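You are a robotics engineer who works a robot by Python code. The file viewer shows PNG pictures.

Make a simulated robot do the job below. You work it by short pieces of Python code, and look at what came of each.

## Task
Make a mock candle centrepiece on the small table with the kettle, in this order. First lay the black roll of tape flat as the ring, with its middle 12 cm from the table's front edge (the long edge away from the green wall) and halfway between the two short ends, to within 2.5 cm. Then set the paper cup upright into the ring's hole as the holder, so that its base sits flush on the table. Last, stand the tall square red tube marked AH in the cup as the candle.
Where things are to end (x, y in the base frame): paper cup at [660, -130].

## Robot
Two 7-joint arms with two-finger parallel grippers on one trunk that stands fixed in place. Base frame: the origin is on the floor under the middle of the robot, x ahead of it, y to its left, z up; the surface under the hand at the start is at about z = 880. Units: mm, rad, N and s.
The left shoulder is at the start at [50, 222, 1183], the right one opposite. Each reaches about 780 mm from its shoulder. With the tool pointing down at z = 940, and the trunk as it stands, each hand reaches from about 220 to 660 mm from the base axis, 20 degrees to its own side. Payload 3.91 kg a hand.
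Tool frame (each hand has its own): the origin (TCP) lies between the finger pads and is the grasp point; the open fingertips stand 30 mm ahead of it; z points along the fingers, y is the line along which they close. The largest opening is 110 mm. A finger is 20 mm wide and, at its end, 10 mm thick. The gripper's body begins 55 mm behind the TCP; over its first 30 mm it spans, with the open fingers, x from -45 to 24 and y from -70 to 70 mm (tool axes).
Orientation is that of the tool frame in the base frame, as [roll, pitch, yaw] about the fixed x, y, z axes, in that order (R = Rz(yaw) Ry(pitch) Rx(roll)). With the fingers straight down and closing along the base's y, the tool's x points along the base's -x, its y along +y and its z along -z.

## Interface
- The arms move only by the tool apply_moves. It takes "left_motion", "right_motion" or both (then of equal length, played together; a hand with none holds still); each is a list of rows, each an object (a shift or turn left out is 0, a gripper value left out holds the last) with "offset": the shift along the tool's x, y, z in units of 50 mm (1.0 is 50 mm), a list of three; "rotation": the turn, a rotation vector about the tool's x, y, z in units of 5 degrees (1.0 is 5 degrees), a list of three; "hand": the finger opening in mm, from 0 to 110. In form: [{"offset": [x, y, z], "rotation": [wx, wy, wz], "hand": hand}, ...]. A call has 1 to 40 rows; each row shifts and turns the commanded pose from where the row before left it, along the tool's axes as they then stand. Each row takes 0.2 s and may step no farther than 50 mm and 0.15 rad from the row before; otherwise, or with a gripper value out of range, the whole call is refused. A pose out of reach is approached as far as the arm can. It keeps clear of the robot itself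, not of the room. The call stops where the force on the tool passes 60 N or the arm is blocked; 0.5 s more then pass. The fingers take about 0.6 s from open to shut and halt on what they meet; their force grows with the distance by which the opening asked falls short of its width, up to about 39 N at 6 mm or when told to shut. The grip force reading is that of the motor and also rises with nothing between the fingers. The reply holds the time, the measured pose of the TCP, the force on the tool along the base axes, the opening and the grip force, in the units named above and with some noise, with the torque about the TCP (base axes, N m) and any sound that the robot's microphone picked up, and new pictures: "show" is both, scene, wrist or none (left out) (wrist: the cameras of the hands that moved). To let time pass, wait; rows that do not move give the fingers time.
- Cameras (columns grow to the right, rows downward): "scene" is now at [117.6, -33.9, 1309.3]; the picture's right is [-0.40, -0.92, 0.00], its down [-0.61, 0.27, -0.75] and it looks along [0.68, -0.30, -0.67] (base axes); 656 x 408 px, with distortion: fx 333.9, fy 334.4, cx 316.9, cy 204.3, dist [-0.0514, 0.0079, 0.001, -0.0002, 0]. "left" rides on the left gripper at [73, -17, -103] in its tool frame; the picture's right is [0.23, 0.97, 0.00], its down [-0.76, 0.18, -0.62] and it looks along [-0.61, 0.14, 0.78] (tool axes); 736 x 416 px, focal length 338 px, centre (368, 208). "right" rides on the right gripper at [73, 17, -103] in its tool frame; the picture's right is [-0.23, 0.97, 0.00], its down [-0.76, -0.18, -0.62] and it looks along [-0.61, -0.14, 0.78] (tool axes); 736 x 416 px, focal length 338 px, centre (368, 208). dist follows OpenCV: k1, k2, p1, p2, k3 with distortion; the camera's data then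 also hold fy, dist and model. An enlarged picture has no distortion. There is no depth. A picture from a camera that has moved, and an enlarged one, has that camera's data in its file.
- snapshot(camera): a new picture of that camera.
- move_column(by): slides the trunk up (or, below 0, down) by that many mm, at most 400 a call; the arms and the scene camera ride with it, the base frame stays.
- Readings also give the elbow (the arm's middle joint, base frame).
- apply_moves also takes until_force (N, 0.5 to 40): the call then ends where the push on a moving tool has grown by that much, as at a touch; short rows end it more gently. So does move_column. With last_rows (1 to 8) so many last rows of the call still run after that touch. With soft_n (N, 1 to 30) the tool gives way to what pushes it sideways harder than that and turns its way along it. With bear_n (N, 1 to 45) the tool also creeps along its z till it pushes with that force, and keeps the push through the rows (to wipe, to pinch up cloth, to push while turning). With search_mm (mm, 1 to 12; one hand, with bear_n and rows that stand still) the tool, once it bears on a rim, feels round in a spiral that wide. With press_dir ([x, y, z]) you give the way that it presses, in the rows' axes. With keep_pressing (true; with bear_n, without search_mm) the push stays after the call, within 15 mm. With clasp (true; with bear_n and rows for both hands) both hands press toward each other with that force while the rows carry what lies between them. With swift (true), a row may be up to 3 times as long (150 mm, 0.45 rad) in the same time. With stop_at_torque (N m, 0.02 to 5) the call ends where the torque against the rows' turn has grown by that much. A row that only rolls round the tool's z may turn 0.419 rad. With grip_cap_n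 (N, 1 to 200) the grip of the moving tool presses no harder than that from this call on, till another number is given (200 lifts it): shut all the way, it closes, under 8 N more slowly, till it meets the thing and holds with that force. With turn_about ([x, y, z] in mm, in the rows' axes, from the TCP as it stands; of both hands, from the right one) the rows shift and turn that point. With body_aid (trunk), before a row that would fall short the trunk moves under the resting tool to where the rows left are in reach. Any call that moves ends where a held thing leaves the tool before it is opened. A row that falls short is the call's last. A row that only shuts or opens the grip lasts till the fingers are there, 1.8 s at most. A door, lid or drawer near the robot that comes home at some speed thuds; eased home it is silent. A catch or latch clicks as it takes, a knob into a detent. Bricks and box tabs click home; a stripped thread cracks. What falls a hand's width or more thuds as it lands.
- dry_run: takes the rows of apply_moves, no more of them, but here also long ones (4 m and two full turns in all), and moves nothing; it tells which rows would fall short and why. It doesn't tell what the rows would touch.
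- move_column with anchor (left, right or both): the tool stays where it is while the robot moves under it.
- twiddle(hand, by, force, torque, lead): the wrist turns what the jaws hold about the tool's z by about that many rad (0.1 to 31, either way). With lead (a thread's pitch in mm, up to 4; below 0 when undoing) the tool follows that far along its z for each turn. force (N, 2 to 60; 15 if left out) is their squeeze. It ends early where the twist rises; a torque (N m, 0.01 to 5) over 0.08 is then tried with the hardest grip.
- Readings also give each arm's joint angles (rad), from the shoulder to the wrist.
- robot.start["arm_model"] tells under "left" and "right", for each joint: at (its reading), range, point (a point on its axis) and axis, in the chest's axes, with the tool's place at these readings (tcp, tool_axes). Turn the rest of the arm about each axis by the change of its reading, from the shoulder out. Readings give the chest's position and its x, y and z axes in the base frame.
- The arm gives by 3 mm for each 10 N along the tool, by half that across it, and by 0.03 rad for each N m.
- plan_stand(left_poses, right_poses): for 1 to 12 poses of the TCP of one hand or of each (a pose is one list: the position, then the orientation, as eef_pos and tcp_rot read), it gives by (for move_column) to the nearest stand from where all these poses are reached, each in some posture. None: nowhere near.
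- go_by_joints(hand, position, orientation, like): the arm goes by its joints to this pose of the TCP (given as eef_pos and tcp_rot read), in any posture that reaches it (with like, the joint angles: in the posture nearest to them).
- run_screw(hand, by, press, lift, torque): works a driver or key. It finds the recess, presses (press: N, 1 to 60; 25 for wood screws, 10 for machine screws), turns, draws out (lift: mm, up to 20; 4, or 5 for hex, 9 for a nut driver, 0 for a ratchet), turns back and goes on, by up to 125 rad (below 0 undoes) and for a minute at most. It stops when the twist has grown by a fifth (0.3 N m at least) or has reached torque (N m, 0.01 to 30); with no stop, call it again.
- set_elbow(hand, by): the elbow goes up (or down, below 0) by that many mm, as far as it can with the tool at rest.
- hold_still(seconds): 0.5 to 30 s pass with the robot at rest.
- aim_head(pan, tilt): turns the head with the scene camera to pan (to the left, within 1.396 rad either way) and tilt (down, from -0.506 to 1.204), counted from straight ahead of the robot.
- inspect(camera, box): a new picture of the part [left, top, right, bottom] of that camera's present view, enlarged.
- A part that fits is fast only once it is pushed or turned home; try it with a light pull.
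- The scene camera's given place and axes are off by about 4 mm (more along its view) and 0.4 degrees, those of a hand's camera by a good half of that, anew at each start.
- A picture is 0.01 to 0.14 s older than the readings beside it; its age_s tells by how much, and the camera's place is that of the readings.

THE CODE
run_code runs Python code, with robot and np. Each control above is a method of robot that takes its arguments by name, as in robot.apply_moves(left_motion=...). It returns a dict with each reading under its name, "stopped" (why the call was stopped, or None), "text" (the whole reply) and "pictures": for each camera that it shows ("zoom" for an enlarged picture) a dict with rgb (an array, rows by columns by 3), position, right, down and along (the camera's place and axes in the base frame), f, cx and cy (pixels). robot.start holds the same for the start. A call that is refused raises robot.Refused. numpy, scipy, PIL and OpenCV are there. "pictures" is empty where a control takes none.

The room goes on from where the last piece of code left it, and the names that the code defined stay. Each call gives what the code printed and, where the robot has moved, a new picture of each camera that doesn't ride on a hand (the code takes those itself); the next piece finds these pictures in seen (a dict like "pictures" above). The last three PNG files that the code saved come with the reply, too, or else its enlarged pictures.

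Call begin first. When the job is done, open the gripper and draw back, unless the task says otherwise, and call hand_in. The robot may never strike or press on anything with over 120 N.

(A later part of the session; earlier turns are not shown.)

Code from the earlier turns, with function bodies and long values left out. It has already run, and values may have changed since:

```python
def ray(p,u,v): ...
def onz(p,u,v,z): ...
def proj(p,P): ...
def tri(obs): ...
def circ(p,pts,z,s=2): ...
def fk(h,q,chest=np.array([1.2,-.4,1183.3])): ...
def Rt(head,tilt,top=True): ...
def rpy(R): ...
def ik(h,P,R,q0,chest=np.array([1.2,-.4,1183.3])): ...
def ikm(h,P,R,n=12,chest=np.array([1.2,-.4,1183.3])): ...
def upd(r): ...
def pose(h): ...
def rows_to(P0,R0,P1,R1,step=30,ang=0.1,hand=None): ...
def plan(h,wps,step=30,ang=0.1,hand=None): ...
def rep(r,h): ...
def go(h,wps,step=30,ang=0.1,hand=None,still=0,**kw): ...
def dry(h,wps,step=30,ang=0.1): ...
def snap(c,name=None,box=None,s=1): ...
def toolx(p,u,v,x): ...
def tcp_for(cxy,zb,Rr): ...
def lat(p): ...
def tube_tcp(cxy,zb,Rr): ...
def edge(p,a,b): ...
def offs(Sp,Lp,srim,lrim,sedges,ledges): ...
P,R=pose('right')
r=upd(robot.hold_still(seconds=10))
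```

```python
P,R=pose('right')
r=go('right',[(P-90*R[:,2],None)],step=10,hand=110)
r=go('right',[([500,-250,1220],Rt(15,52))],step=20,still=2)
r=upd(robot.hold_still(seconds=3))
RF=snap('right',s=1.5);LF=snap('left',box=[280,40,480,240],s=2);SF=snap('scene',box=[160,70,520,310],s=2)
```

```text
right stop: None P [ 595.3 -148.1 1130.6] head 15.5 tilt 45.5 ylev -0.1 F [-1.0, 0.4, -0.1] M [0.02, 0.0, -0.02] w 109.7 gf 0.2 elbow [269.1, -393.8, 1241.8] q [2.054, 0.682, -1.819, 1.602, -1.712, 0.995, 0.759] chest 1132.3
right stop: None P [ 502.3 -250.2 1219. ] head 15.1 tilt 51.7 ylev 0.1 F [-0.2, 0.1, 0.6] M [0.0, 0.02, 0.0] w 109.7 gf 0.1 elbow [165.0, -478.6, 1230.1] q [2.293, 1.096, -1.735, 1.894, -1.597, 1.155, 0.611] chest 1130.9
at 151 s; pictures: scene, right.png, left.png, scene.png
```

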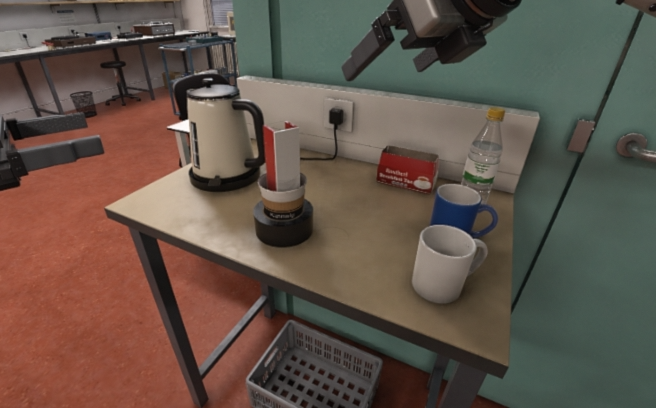

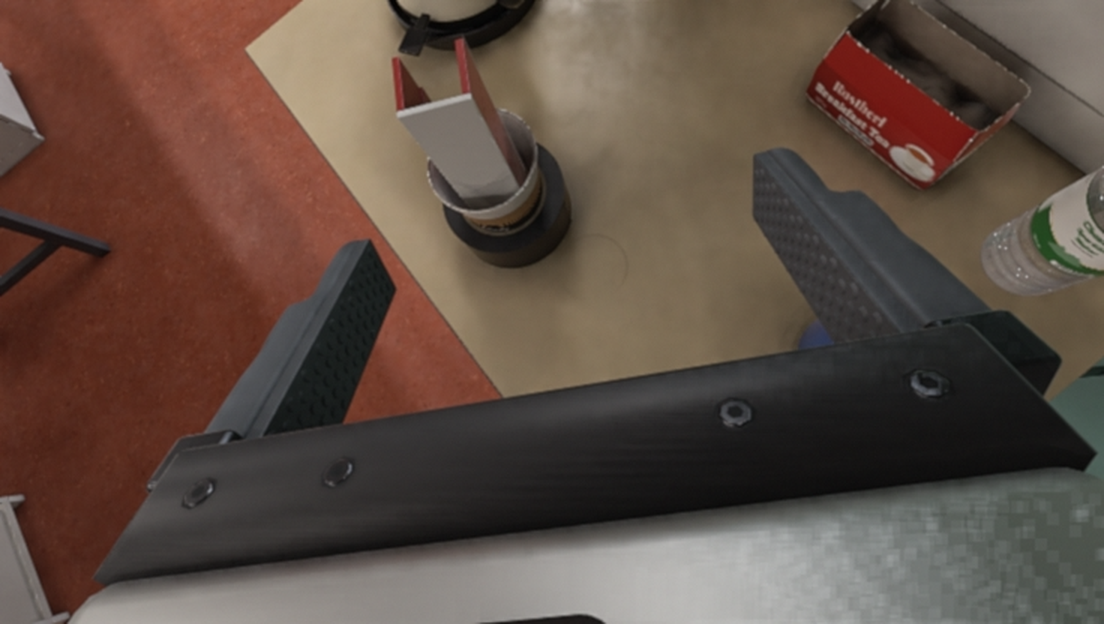

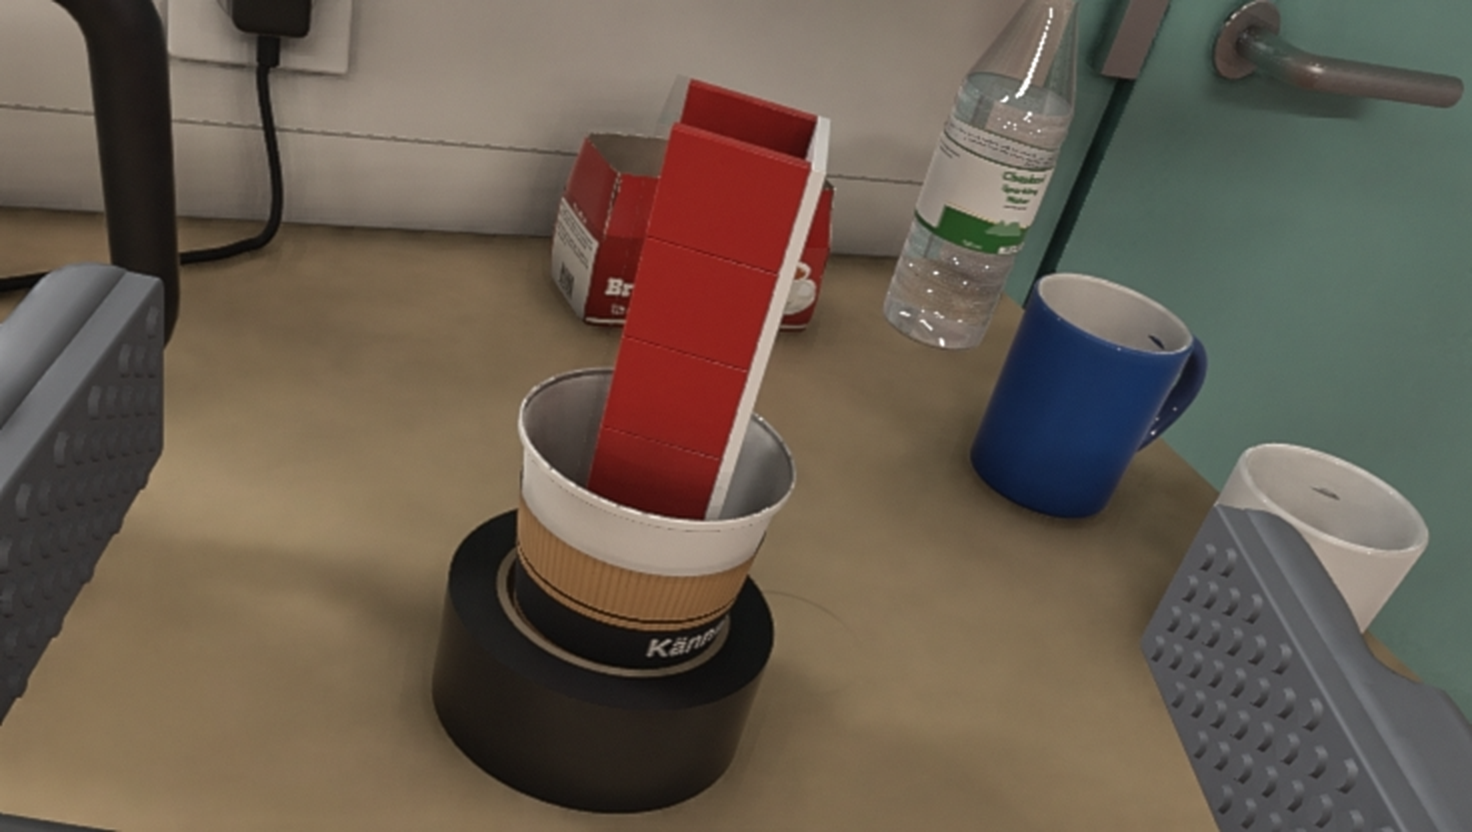

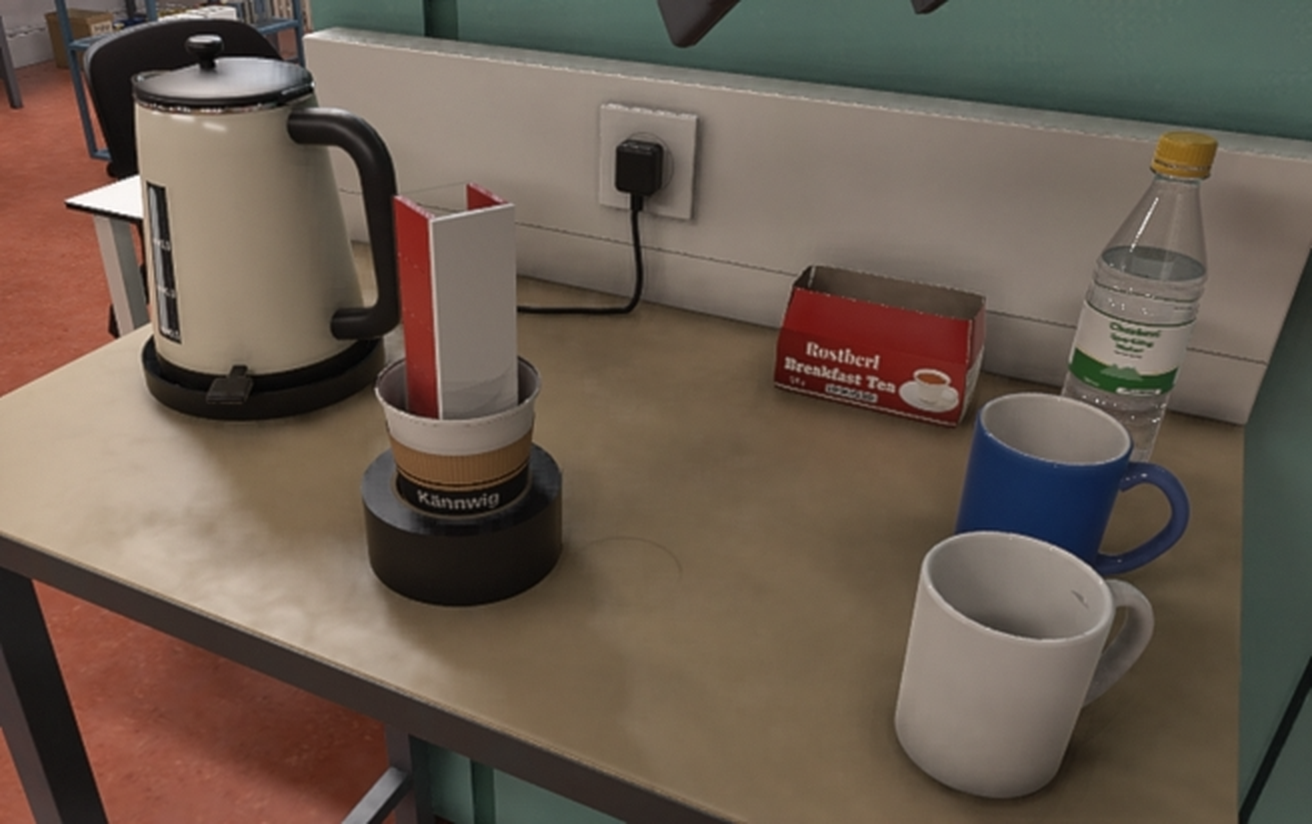

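Request:
hand_in()

```text
Handed in.
```

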